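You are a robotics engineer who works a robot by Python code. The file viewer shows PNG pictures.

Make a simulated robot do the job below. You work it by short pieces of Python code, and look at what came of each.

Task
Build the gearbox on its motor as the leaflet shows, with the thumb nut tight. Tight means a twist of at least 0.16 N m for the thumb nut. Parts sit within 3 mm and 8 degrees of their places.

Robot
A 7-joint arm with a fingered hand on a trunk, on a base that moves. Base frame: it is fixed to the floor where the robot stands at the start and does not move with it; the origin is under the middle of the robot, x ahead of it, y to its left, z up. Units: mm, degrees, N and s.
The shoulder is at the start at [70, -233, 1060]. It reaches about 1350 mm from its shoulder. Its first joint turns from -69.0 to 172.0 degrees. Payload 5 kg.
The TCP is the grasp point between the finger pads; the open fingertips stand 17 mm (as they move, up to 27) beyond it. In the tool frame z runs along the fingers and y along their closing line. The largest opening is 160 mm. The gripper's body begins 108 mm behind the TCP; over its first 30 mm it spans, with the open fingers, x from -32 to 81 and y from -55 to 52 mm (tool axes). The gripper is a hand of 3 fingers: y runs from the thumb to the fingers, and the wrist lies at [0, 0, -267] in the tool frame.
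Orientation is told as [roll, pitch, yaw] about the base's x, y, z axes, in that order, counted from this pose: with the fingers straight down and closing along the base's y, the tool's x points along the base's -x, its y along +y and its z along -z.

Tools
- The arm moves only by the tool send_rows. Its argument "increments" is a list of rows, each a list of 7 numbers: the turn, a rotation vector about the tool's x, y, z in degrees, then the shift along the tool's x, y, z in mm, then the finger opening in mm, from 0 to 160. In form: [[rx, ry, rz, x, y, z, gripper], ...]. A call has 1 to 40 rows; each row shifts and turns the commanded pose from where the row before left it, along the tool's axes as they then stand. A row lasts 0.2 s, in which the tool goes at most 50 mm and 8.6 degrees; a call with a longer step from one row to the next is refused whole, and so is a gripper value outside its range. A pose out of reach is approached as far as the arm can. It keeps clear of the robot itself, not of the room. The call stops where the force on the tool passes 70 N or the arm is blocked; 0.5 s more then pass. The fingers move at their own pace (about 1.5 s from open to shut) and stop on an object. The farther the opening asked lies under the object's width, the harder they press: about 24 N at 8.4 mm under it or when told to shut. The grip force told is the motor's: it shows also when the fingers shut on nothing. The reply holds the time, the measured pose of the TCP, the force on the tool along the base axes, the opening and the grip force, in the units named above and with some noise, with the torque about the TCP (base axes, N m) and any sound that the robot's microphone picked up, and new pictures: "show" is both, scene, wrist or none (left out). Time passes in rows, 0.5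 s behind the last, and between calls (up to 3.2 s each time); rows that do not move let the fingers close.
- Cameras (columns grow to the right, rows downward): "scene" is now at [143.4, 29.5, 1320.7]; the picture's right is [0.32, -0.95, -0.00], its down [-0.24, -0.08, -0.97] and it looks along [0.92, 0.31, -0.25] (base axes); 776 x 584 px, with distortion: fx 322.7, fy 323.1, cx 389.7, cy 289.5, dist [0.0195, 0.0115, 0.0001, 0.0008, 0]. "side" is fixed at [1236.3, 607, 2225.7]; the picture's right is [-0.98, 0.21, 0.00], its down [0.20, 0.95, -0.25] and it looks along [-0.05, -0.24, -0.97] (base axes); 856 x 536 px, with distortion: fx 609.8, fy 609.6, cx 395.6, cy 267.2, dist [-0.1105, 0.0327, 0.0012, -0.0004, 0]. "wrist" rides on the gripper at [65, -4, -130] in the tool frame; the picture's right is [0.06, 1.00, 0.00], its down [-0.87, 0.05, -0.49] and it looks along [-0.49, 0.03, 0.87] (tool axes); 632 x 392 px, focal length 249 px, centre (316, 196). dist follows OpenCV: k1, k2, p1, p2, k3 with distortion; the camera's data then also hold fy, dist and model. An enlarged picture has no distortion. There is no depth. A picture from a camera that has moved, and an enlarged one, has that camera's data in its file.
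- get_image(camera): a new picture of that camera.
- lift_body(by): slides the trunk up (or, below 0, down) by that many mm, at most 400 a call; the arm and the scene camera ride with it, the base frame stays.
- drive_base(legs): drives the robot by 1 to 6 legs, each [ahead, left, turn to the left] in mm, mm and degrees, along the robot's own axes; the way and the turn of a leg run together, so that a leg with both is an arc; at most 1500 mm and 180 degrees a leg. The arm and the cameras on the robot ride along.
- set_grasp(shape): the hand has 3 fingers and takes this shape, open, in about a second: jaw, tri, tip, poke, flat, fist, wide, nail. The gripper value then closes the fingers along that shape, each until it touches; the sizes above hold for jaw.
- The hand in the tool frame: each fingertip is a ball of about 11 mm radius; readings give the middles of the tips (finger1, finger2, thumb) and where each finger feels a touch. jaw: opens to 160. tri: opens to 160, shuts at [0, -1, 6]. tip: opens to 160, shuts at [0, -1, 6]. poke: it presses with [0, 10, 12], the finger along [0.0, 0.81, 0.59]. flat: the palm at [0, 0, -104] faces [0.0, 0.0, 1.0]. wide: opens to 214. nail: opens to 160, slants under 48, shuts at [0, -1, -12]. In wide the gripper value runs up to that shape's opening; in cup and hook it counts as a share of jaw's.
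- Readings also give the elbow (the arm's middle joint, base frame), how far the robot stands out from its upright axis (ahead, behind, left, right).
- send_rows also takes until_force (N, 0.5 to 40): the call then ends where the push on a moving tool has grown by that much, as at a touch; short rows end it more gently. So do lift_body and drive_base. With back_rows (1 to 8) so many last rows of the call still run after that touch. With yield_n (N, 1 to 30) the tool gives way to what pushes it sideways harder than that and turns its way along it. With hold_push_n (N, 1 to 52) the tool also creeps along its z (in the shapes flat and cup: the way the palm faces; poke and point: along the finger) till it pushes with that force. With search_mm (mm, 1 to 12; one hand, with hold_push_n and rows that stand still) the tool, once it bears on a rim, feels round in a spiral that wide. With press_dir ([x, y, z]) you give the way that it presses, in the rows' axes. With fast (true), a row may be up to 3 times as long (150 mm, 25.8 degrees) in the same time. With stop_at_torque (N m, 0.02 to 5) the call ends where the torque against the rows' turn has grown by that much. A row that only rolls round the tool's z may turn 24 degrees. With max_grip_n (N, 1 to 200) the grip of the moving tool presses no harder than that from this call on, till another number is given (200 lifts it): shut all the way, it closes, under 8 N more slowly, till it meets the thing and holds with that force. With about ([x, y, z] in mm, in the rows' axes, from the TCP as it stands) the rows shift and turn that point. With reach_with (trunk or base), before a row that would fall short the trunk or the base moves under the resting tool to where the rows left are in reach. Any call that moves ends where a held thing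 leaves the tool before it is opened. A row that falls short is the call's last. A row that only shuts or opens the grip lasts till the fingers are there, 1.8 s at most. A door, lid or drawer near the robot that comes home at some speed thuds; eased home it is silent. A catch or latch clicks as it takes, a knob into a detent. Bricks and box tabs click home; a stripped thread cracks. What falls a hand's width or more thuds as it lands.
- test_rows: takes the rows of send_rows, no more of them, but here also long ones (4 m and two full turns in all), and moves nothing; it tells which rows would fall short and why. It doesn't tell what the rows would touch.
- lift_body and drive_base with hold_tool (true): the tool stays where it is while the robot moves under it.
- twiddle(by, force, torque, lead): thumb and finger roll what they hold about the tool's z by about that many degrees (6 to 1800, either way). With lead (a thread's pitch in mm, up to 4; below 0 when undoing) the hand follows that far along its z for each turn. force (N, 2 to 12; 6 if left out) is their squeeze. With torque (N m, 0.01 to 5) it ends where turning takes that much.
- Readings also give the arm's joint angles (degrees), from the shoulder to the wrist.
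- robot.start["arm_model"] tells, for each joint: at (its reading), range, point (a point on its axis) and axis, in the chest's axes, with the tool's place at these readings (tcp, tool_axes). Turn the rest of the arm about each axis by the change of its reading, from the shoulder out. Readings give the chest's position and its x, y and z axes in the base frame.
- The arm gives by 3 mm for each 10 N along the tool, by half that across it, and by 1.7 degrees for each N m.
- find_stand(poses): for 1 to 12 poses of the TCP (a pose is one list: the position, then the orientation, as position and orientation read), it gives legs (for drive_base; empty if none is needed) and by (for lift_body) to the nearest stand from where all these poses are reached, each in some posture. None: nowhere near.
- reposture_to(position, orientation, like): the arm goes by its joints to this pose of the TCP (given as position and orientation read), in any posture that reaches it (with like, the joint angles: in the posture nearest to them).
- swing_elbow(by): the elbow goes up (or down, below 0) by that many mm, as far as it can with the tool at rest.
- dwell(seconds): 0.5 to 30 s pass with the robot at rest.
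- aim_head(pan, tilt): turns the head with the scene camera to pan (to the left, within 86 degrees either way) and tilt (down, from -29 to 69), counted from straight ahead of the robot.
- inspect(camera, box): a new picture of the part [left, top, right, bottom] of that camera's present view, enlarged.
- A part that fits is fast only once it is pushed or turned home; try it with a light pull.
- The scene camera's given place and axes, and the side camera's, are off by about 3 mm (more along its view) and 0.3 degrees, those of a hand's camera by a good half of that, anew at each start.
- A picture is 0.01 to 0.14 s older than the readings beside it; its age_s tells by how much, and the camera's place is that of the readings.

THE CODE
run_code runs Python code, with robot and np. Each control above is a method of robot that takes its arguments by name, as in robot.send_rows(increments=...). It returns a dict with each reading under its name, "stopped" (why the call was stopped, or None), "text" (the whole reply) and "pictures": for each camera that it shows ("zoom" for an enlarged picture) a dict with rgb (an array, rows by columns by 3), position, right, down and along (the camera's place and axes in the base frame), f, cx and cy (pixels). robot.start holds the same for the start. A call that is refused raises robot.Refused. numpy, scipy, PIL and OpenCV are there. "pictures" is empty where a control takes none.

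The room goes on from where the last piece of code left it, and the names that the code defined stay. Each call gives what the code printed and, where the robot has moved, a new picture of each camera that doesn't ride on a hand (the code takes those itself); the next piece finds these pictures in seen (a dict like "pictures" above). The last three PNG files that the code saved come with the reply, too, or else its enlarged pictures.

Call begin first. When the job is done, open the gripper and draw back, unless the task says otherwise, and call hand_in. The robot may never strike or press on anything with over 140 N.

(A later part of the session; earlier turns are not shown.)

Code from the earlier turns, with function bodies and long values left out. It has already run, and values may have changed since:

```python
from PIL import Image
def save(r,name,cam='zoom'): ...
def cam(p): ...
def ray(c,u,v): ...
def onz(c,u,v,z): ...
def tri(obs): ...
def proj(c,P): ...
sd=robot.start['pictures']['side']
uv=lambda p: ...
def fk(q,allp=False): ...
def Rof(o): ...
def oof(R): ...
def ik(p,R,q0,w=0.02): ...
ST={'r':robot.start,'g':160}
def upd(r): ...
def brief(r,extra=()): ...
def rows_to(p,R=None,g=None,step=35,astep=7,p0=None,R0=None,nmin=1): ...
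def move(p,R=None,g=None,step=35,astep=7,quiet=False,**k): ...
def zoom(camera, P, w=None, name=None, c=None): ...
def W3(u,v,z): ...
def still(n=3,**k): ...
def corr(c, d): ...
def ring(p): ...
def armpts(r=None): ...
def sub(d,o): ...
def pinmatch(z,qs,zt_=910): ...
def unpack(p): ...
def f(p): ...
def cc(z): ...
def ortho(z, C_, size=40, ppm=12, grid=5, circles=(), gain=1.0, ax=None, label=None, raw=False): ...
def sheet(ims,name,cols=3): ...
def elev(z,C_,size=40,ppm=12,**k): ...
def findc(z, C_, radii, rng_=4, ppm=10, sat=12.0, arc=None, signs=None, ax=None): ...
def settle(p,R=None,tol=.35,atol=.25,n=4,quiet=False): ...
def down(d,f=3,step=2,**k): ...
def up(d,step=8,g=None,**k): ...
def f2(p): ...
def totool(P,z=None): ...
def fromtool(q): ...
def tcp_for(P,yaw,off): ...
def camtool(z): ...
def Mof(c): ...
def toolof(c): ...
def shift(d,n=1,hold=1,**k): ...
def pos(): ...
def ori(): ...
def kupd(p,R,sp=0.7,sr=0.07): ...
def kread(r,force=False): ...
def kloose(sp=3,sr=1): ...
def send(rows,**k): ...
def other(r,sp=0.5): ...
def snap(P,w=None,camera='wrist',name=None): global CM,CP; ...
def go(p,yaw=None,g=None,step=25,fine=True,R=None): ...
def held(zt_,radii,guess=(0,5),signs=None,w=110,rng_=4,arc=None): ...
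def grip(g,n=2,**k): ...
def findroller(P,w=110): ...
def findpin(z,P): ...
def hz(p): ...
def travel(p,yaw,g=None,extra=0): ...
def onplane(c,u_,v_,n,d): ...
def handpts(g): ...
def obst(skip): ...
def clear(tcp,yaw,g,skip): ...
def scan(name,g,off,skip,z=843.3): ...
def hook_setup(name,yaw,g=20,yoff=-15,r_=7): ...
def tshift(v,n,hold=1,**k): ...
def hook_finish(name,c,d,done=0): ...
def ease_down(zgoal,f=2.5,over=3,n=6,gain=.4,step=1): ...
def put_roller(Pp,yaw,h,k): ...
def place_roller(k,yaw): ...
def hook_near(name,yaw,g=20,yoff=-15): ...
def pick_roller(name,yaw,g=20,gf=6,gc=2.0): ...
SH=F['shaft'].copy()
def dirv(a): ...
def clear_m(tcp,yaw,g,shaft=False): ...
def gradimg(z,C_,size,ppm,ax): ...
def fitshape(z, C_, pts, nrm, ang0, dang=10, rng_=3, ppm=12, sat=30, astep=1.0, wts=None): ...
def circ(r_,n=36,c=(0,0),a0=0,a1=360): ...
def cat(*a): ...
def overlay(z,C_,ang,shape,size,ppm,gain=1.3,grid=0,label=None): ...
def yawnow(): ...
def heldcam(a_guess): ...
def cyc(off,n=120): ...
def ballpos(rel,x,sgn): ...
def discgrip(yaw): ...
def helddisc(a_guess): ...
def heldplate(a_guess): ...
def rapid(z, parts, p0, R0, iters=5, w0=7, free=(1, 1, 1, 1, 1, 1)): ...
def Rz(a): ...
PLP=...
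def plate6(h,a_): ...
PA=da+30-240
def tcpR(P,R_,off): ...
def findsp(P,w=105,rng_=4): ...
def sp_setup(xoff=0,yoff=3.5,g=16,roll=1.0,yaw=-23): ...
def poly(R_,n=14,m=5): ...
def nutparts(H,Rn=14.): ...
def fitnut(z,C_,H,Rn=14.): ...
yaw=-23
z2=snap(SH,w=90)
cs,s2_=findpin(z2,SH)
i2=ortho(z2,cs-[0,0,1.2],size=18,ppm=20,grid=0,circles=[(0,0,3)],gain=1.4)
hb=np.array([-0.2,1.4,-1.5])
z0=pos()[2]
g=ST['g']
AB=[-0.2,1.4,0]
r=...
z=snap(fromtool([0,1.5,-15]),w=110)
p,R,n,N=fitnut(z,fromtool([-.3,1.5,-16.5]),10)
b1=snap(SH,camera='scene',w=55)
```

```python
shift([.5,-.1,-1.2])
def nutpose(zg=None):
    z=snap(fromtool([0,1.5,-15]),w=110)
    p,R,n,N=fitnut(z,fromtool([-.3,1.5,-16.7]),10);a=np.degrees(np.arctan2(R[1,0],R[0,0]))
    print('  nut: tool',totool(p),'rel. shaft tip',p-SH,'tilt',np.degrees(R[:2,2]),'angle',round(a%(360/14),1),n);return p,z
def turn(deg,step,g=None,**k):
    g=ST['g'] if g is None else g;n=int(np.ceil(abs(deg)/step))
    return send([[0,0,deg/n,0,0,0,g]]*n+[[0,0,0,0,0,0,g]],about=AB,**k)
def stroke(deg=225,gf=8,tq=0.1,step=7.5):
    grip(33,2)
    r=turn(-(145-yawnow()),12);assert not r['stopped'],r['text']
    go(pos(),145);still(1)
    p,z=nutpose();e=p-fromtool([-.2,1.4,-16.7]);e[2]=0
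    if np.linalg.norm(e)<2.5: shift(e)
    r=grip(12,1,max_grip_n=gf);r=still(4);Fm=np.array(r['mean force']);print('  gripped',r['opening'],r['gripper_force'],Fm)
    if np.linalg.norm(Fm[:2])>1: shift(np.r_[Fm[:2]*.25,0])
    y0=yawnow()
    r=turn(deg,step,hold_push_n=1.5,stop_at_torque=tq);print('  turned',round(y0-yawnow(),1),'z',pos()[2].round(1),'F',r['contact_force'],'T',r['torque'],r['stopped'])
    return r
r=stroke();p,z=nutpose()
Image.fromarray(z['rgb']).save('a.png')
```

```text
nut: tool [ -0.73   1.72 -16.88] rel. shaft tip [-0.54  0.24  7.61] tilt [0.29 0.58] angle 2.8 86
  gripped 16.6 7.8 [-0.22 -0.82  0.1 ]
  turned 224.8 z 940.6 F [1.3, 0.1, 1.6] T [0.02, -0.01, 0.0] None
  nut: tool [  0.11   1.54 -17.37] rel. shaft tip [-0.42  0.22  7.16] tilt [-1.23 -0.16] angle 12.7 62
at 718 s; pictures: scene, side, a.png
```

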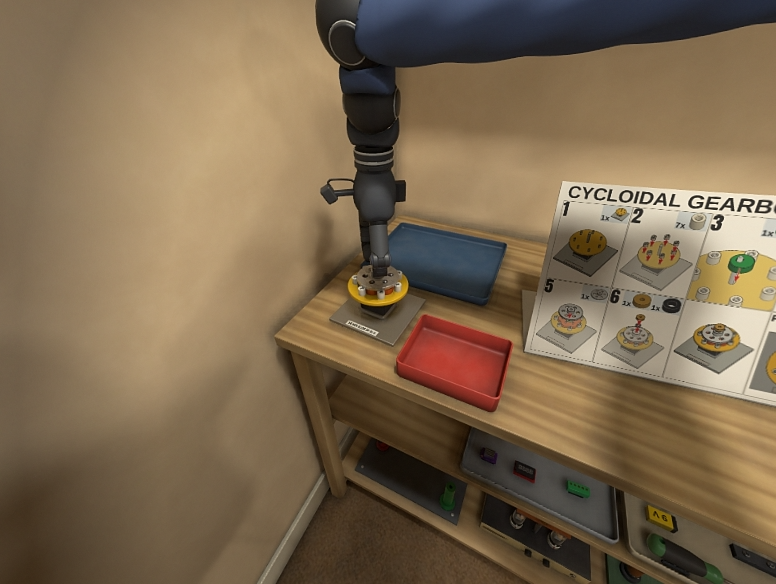

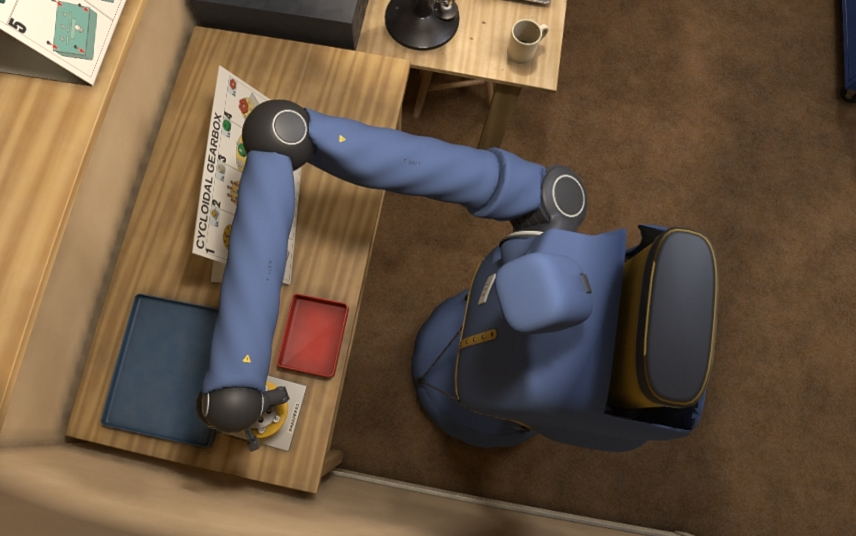

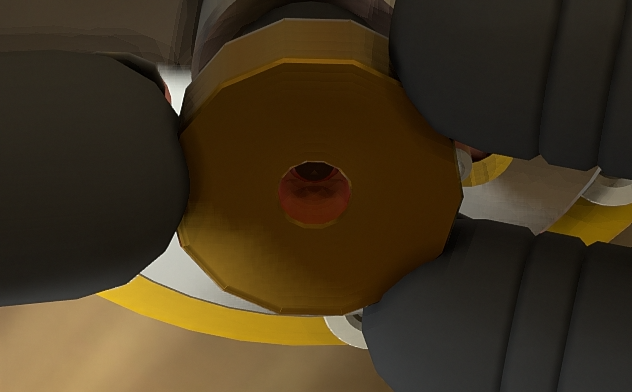

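```python
ims=[]
for i in range(4):
    r=stroke();print(armpts()[0])
    if r['stopped']: break
p,z=nutpose()
Image.fromarray(z['rgb']).save('a.png')
```

```text
nut: tool [ -0.25   1.79 -17.92] rel. shaft tip [-0.56 -0.19  6.73] tilt [-1.7  0.2] angle 12.9 49
  gripped 17.1 7.9 [-0.23  0.6   0.06]
  turned 224.6 z 938.1 F [0.6, 1.1, 0.5] T [-0.03, 0.04, 0.03] None
[1173.26  644.95 1314.7 ]
  nut: tool [  0.09   0.65 -19.53] rel. shaft tip [-0.65  0.11  6.07] tilt [0.48 0.39] angle 21.7 86
  gripped 17.8 8.4 [ 0.65  0.34 -0.27]
  turned 225.3 z 935.7 F [1.3, 4.4, 1.4] T [-0.06, 0.01, 0.06] None
[1166.34  645.   1327.87]
  nut: tool [ -0.55   1.65 -20.1 ] rel. shaft tip [-1.31  0.01  5.81] tilt [-1.39  0.85] angle 6.3 59
  gripped 17.2 8.3 [-0.73 -1.63  0.  ]
  turned 225.4 z 935.2 F [4.0, 0.6, -0.3] T [-0.03, 0.02, 0.05] None
[1173.45  645.41 1313.71]
  nut: tool [ -0.22   0.89 -19.18] rel. shaft tip [-1.09  0.41  2.8 ] tilt [-3.17 -1.1 ] angle 15.1 41
  gripped 16.7 8.1 [-0.57 -0.59  0.43]
  turned 225.0 z 933.7 F [1.5, 0.3, 2.5] T [0.01, 0.02, 0.05] None
[1171.62  643.64 1316.43]
  nut: tool [ -0.63   2.06 -21.41] rel. shaft tip [-0.02 -0.27  4.38] tilt [ 1.91 -0.42] angle 2.2 67
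at 784 s; pictures: scene, side, a.png
```

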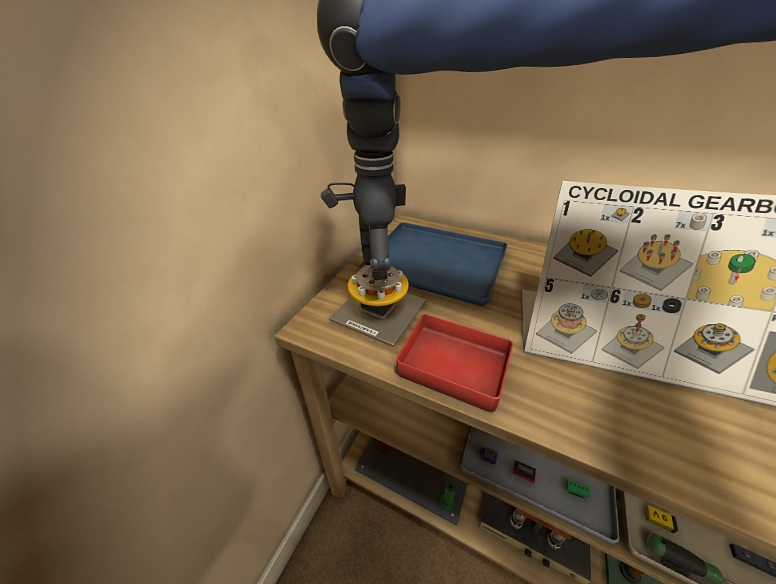

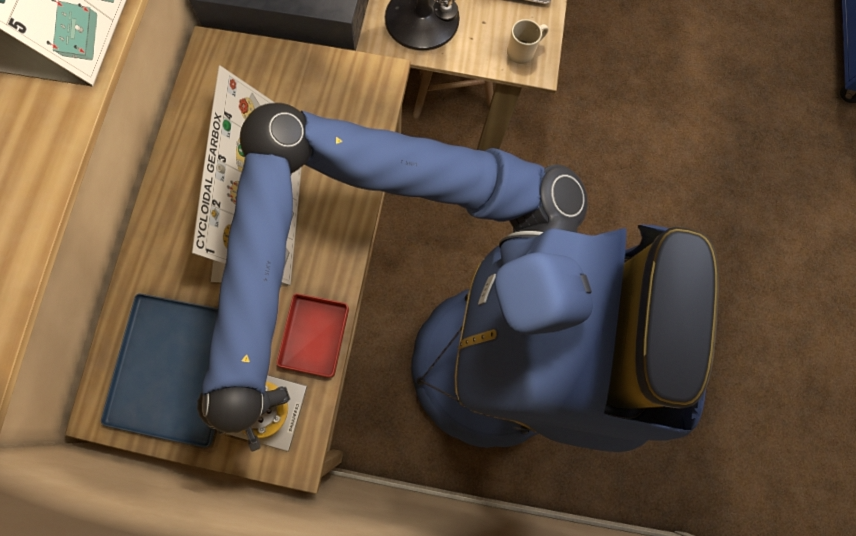

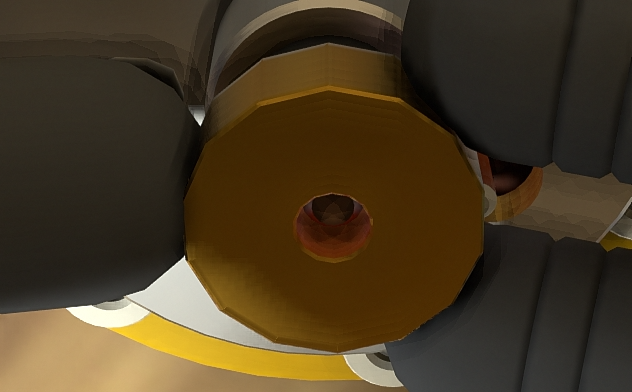

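```python
def regrip(ztop,gf=8,yw=145):
    grip(33,2)
    go([*pos()[:2],ztop-17],fine=False)
    r=turn(-(yw-yawnow()),12);assert not r['stopped'],r['text']
    go(pos(),yw);still(1)
    p,z=nutpose();e=p-fromtool([-.2,1.4,-17]);e[2]=0
    if np.linalg.norm(e)<2.5: shift(e)
    r=grip(8,1,max_grip_n=gf);r=still(4);Fm=np.array(r['mean force']);print('  gripped',r['opening'],r['gripper_force'],Fm,r['torque'])
    if np.linalg.norm(Fm[:2])>1: shift(np.r_[Fm[:2]*.25,0])
def turn_free(deg,step,tq):
    g=ST['g'];n=int(np.ceil(deg/step));y0=yawnow()
    r=send([[0,0,deg/n,0,0,deg/n/360,g]]*n,about=AB,stop_at_torque=tq)
    print('  turned',round(y0-yawnow(),1),'z',pos()[2].round(1),'F',r['contact_force'],'T',r['torque'],r['stopped'],r.get('sound'));return r
ztop=SH[2]+4.4
for i in range(3):
    regrip(ztop)
    r=turn_free(110,4,0.1)
    if not r['stopped']:
        r=still(3);Fm=np.array(r['mean force']);shift(np.clip(Fm*.25,-1,1));r=turn_free(110,4,0.1)
    if r['stopped']: break
    ztop-=.6
T=[still(1)['torque'][2] for i in range(6)];print(T,np.mean(T))
p,z=nutpose();b1=snap(SH-[0,0,10],camera='scene',w=55)
sheet([z['rgb'],b1['rgb']],'a.png',2)
```

```text
nut: tool [  0.63   1.46 -18.09] rel. shaft tip [-0.54  0.02  4.68] tilt [0.26 0.79] angle 2.9 81
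  gripped 18.2 7.9 [1.78 2.07 0.67] [-0.05, 0.01, 0.01]
  turned 110.2 z 937.7 F [0.6, -4.2, -1.0] T [0.01, 0.04, 0.02] None None
  turned 110.0 z 937.5 F [-3.5, 1.2, -0.1] T [-0.03, -0.1, 0.04] None None
  nut: tool [ -1.     1.7  -17.26] rel. shaft tip [-0.77 -0.14  3.84] tilt [ 0.42 -0.07] angle 18.0 78
  gripped 16.9 7.8 [-0.64 -0.67  0.51] [-0.03, 0.01, 0.01]
  turned 60.4 z 937.9 F [-2.0, -0.3, -0.1] T [-0.01, -0.01, 0.07] stopped in row 16: the torque grew by the amount asked; the commanded pose is now the measured one None
[0.1, 0.07, 0.05, 0.07, 0.1, 0.07] 0.07666666666666667
  nut: tool [ -1.06   1.41 -17.13] rel. shaft tip [-0.28  0.17  4.13] tilt [ 0.87 -0.15] angle 20.6 58
at 825 s; pictures: scene, side, a.png
```

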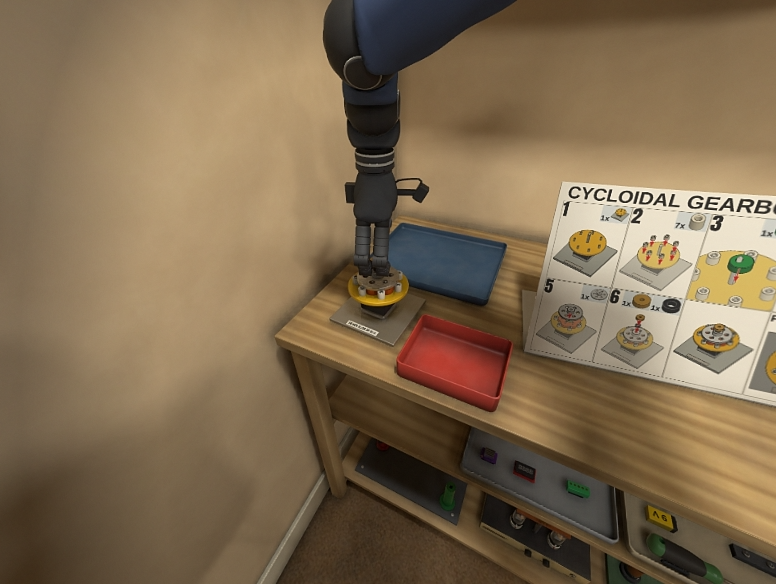

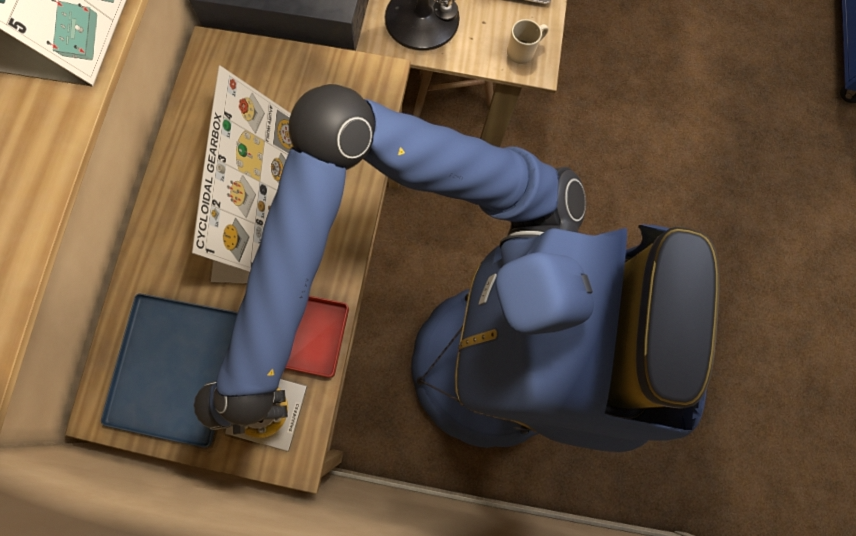

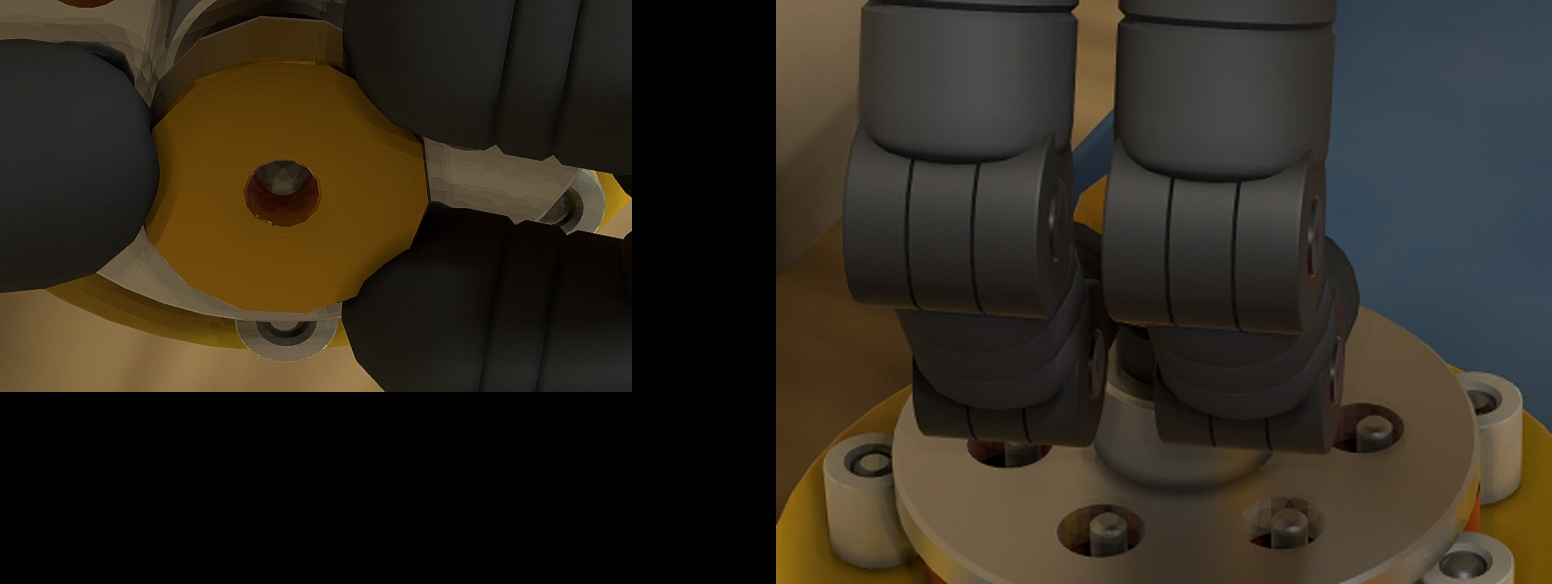

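```python
def meanT(n=6):
    rs=[still(1) for i in range(n)];return float(np.mean([r['torque'][2] for r in rs])),np.mean([r['contact_force'] for r in rs],0),rs[-1]
def nutang():
    z=snap(fromtool([0,1.5,-15]),w=110);p,R,n,N=fitnut(z,fromtool([-.5,1.5,-17]),10);return np.degrees(np.arctan2(R[1,0],R[0,0]))%(360/14)
r=grip(6,3,max_grip_n=20);t_,Fm,r=meanT();print('grip',r['gripper_force'],r['opening'],round(t_,3),Fm,round(nutang(),1))
for i in range(16):
    if np.linalg.norm(Fm[:2])>1.5: shift(np.r_[np.clip(Fm[:2]*.2,-.7,.7),0])
    g=ST['g'];r=send([[0,0,1.5,0,0,0,g]]*2,about=AB)
    snd=[l for l in r['text'].split('\n') if 'sound' in l or 'heard' in l]
    t_,Fm,r=meanT(5);print(i,'yaw',round(yawnow(),1),'T',round(t_,3),'F',Fm,'nut',round(nutang(),1),r['gripper_force'],snd)
    if t_>=0.225 or snd: break
```

```text
grip 20.2 14.8 0.068 [-2.6   0.4  -0.05] 20.5
0 yaw 81.8 T 0.128 F [ 0.66 -1.14  0.34] nut 19.2 19.9 []
1 yaw 78.9 T 0.158 F [ 1.16 -0.2   0.2 ] nut 17.0 20.2 []
2 yaw 76.0 T 0.184 F [ 1.84 -0.22 -0.  ] nut 14.9 19.2 []
3 yaw 73.1 T 0.194 F [ 1.38 -0.3   0.02] nut 13.3 19.9 []
4 yaw 70.1 T 0.224 F [-2.8  -0.88  0.72] nut 11.3 19.8 []
5 yaw 67.2 T 0.246 F [1.14 2.02 0.22] nut 10.5 20.7 []
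at 842 s; pictures: scene, side, 1290_zoom.png, 1298_zoom.png, 1307_zoom.png
```

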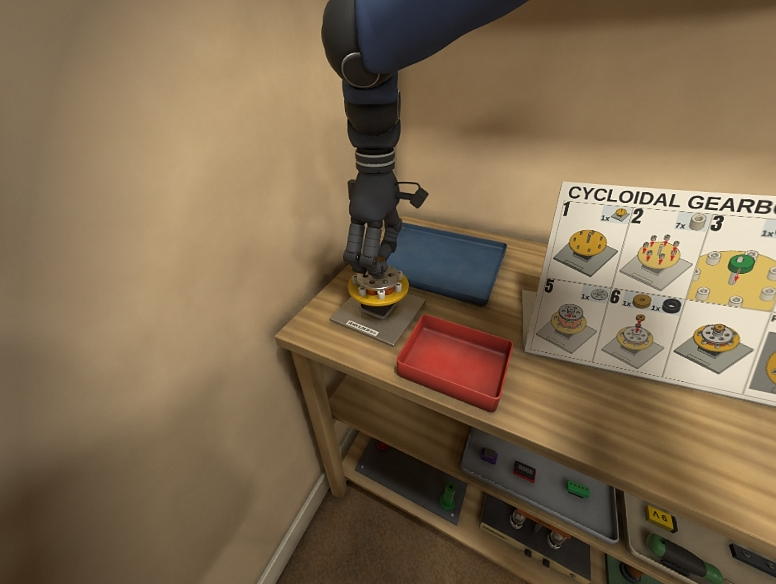

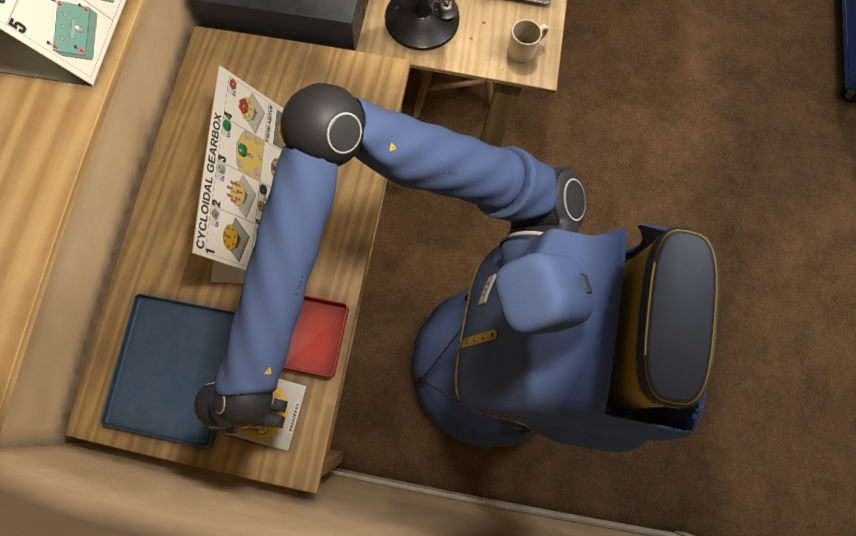

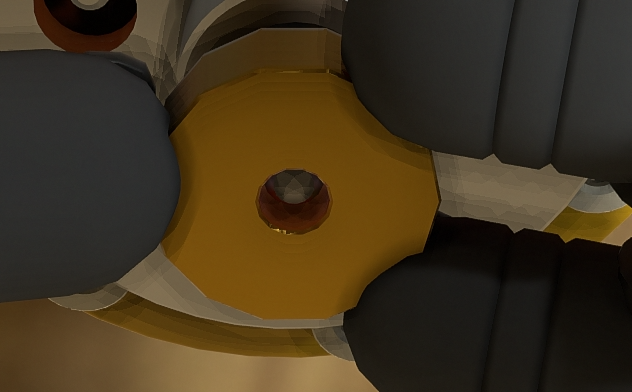

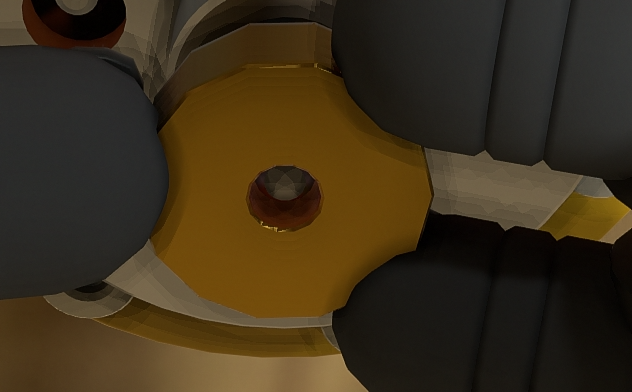

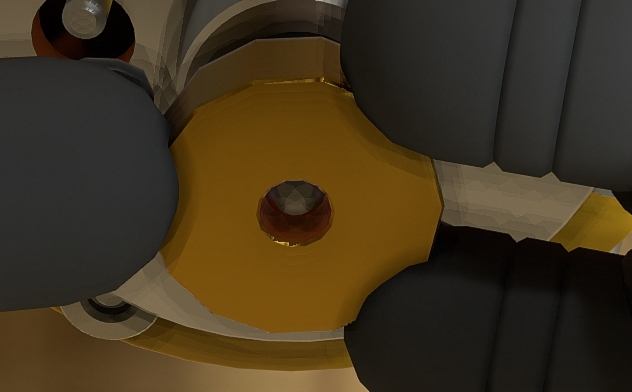

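```python
t_,Fm,r=meanT(8);print('holding',round(t_,3),Fm)
r=grip(36,3);t_,Fm,r=meanT(8);print('released',round(t_,3),Fm,'nut angle',round(nutang(),1))
up(45,step=5)
go(tcp_for(SH,-23,[55,-4,0])*[1,1,0]+[0,0,990],-23,g=40)
z=snap(SH-[0,0,35],w=290);p,R,n,N=rapid(z,PLP[:2],SH*[1,1,0]+[0,0,916.7],Rz(PA+1));print('plate',p-SH,p[2],np.degrees(R[:2,2]),np.degrees(np.arctan2(R[1,0],R[0,0])),n,N)
z2=snap(SH,w=105);p2,R2,n,N=fitnut(z2,SH+[-.5,0,3.8],10);print('nut',p2-SH,np.degrees(R2[:2,2]),np.degrees(np.arctan2(R2[1,0],R2[0,0]))%(360/14),n)
i0=ortho(z,p,size=124,ppm=6,grid=0)
go(W3(1230,960,1020),-23,g=40,fine=False)
b=snap(SH-[0,0,30],camera='scene',w=75)
sheet([i0,b['rgb']],'a.png',2)
```

```text
holding 0.222 [1.14 2.56 0.39]
released 0.011 [ 0.03 -0.05  0.23] nut angle 10.0
plate [ -0.86   0.03 -34.17] 916.8472027846278 [0.02 0.27] 36.242665861187206 192 234
nut [-0.67  0.42  1.57] [-2.6   1.52] 9.895806735612776 96
at 856 s; pictures: scene, side, a.png
```

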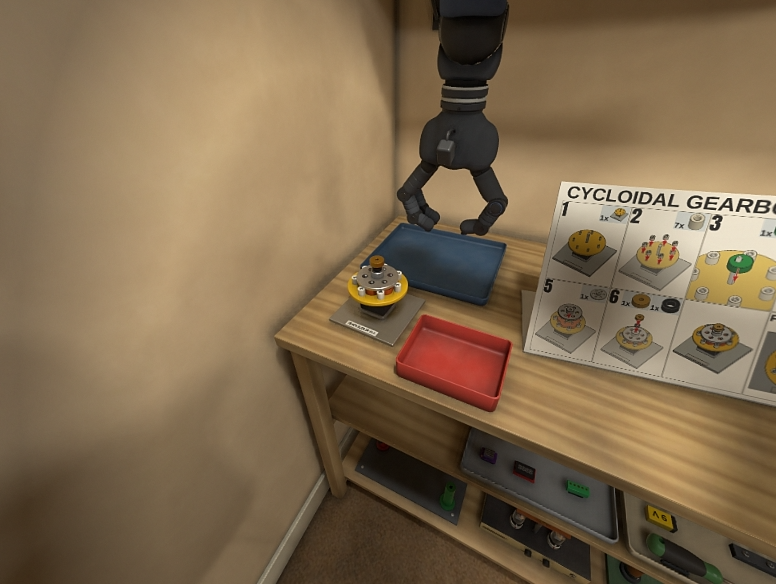

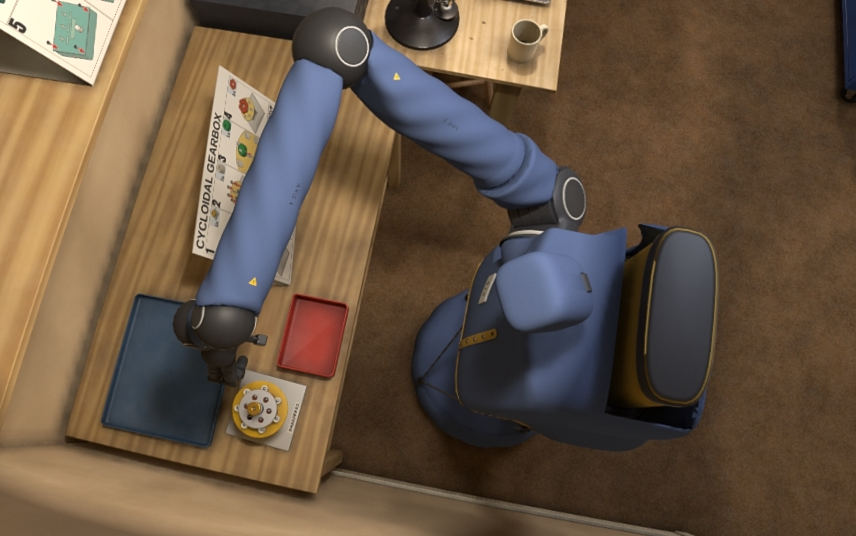

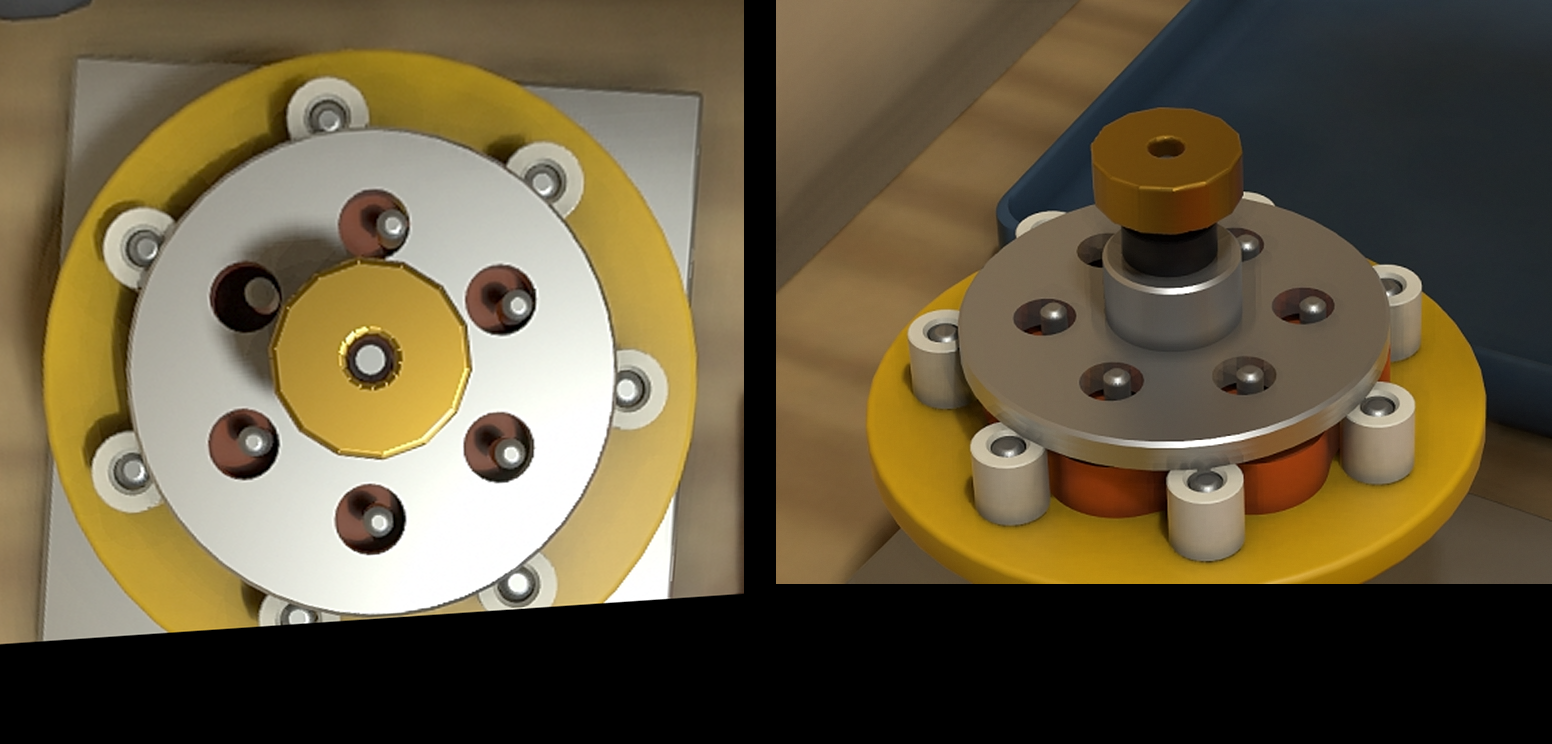

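```python
go(W3(1090,920,1110),-23,fine=False)
r=other(robot.set_grasp(shape='jaw'));ST['g']=160
r=grip(160,2,max_grip_n=200);brief(r)
r=robot.dwell(seconds=3)
now=robot.get_image(camera='side')['pictures']['side']['rgb']
zs=robot.inspect(camera='side',box=[180,360,320,455])['pictures']['zoom']['rgb']
b=snap(SH-[0,0,30],camera='scene',w=110)
sheet([sd['rgb'][:, :620],now[:, :620]],'a.png',2);sheet([zs,b['rgb']],'b.png',2)
```

```text
time_s=860.0 | position=[1364.4, 418.8, 1110.0] | orientation=[0.0, 0.3, -23.1] | contact_force=[-0.8, 0.3, 0.6] | torque=[-0.02, -0.01, -0.02] | opening=159.6 | gripper_force=0.1 | stopped=None
at 863 s; pictures: scene, side, a.png, b.png
```

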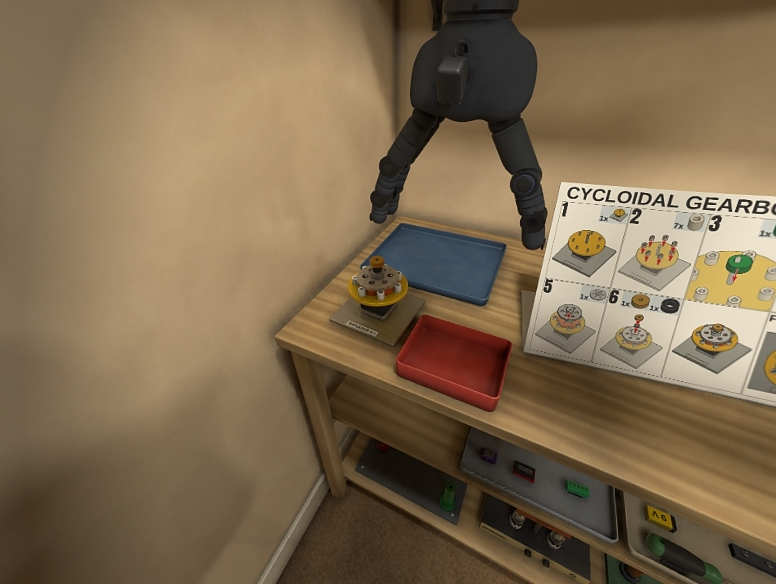

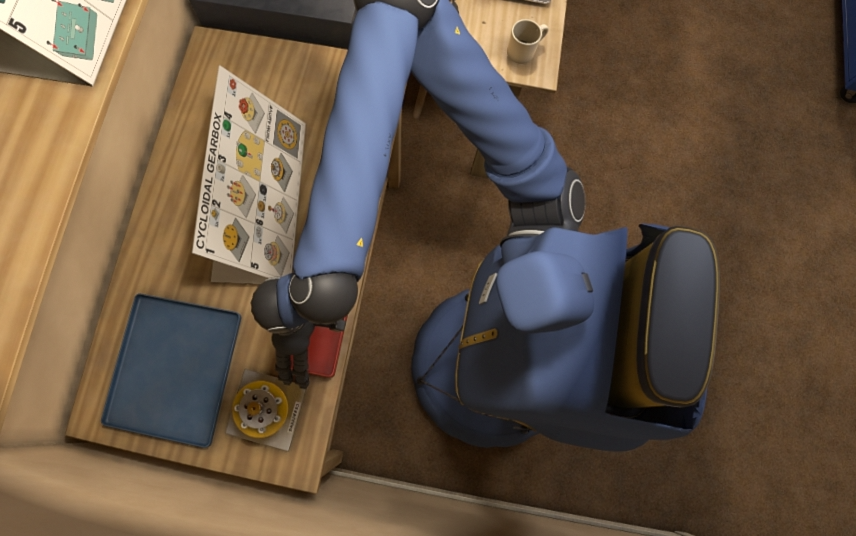

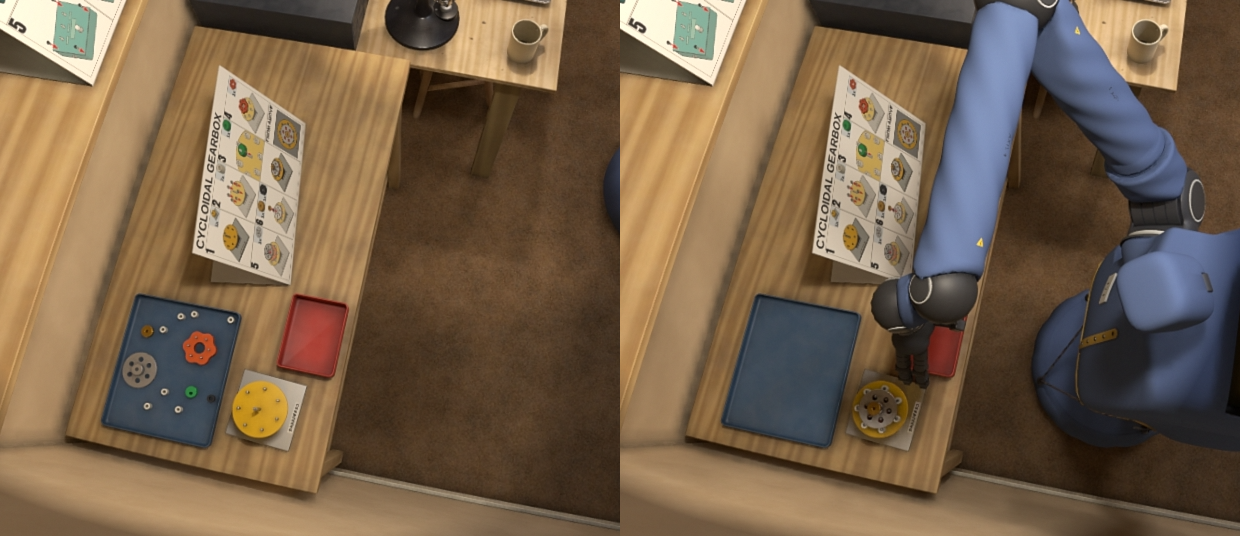

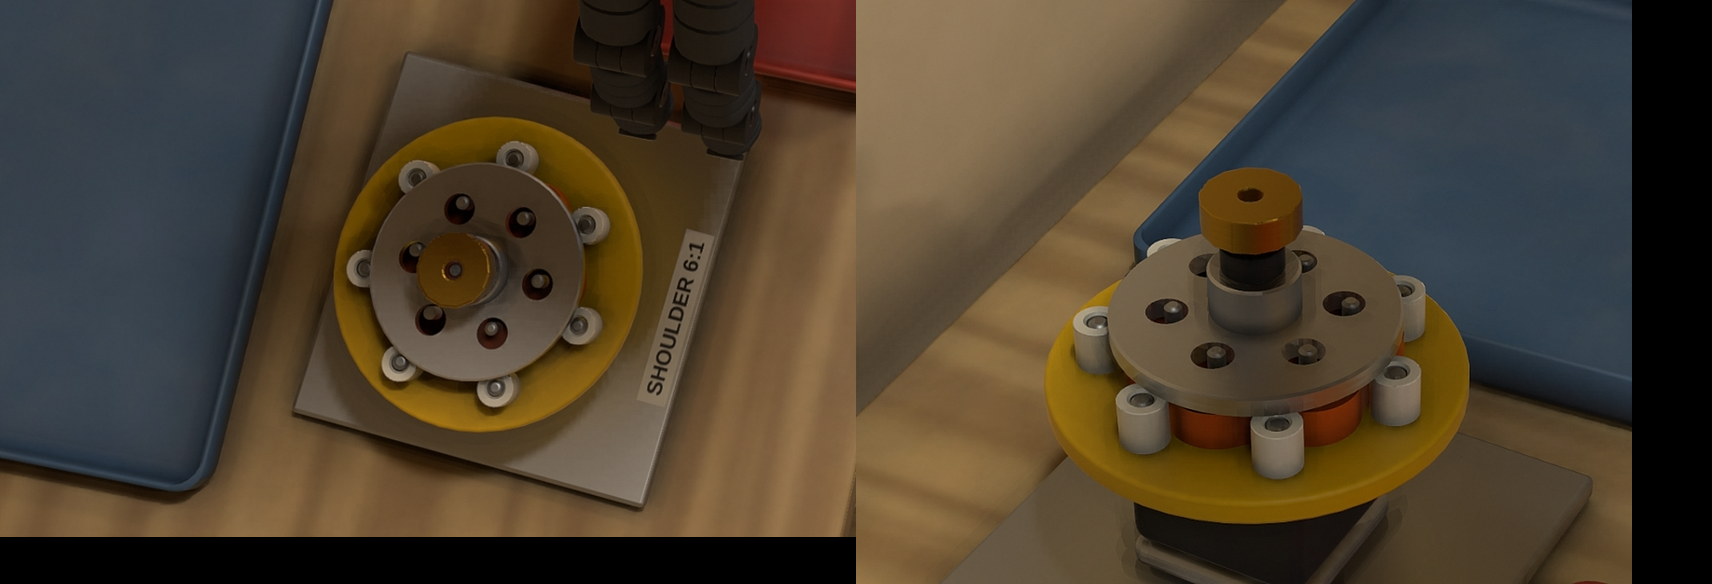

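```python
from PIL import Image
r = robot.get_image(camera="side")
Image.fromarray(r["pictures"]["side"]["rgb"]).save("final_side.png")
r = robot.get_image(camera="scene")
Image.fromarray(r["pictures"]["scene"]["rgb"]).save("final_scene.png")
r = robot.get_image(camera="wrist")
Image.fromarray(r["pictures"]["wrist"]["rgb"]).save("final_wrist.png")
print(r["text"])
```

```text
taken
at 863 s; pictures: final_side.png, final_scene.png, final_wrist.png
```

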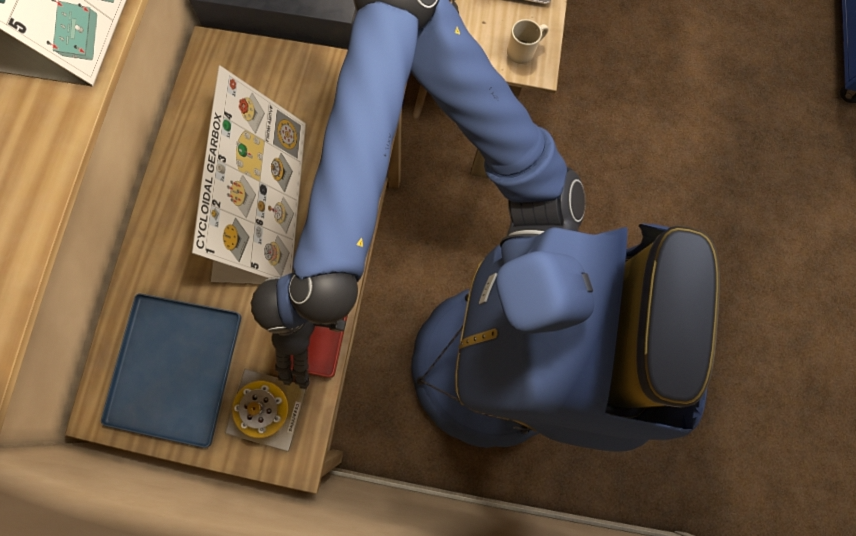

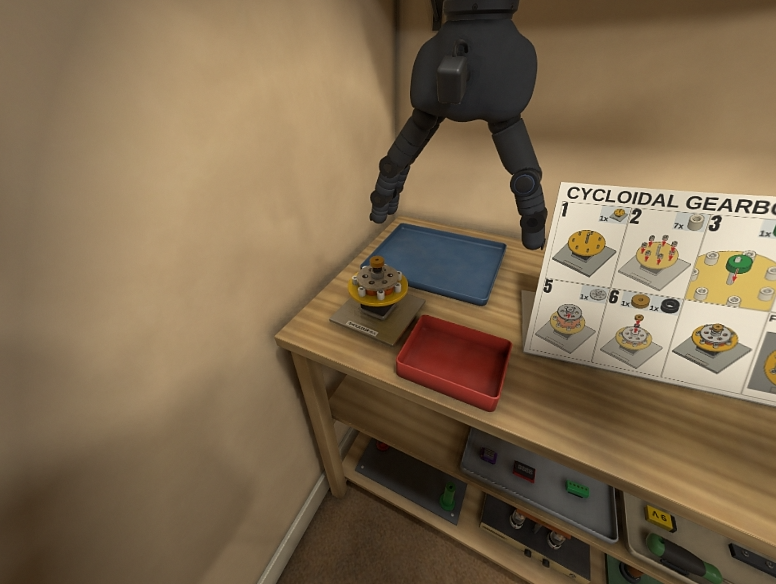

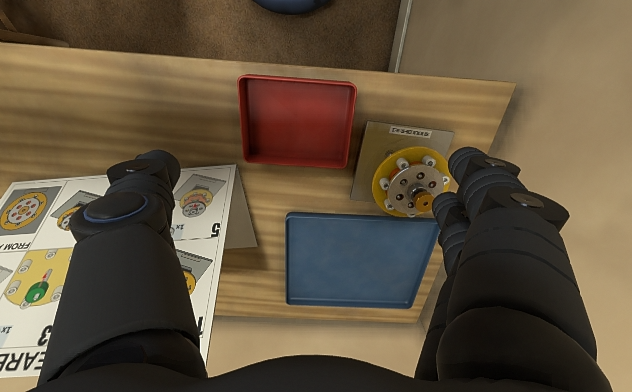

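```python
r = robot.inspect(camera="scene", box=[325, 240, 435, 350])
Image.fromarray(r["pictures"]["zoom"]["rgb"]).save("final_zoom_gear.png")
r = robot.inspect(camera="scene", box=[590, 280, 776, 400])
Image.fromarray(r["pictures"]["zoom"]["rgb"]).save("final_zoom_leaflet.png")
r = robot.inspect(camera="wrist", box=[355, 130, 465, 230])
Image.fromarray(r["pictures"]["zoom"]["rgb"]).save("final_zoom_wrist.png")
```

```text
at 863 s; pictures: final_zoom_gear.png, final_zoom_leaflet.png, final_zoom_wrist.png
```

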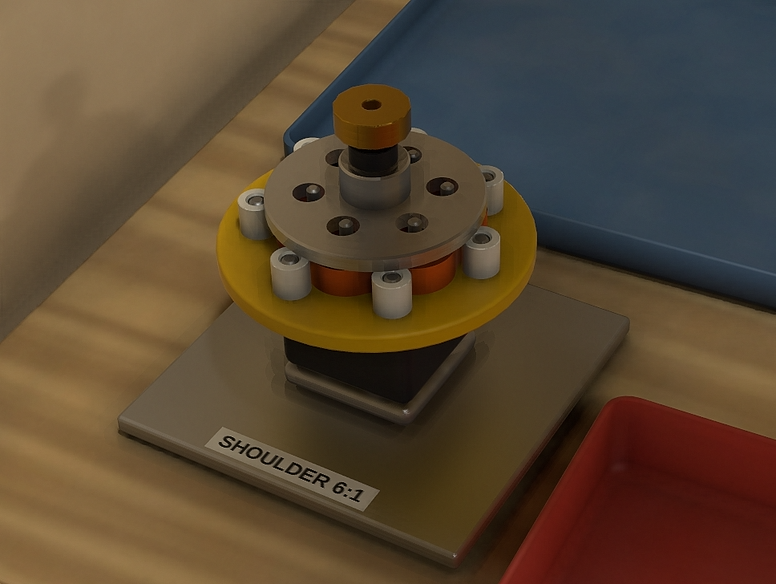

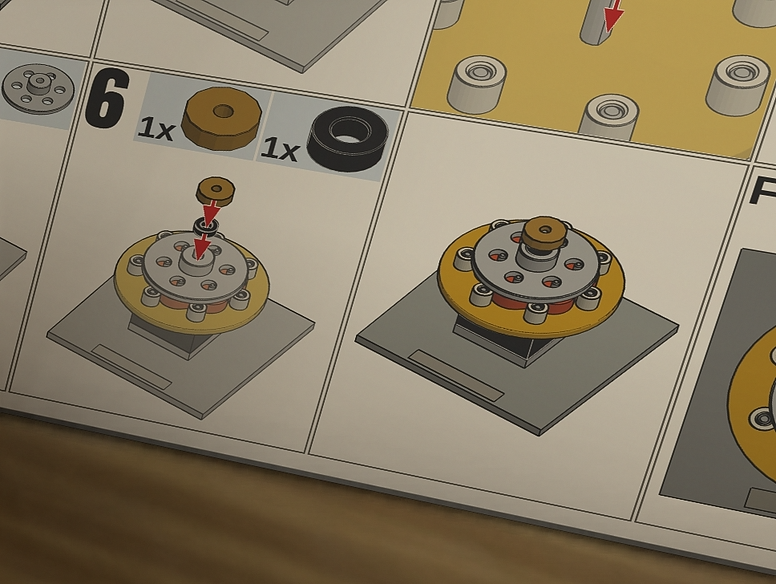

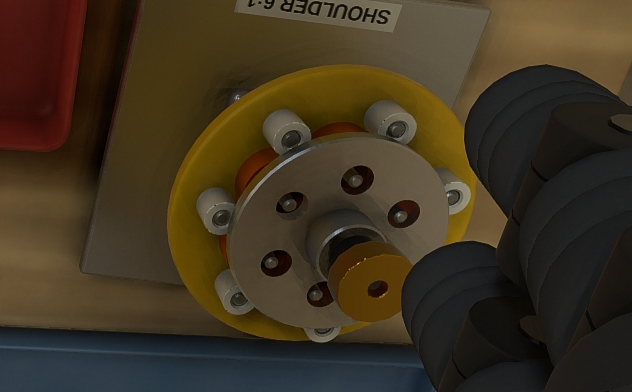

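Request:
hand_in()

```text
Handed in.
```

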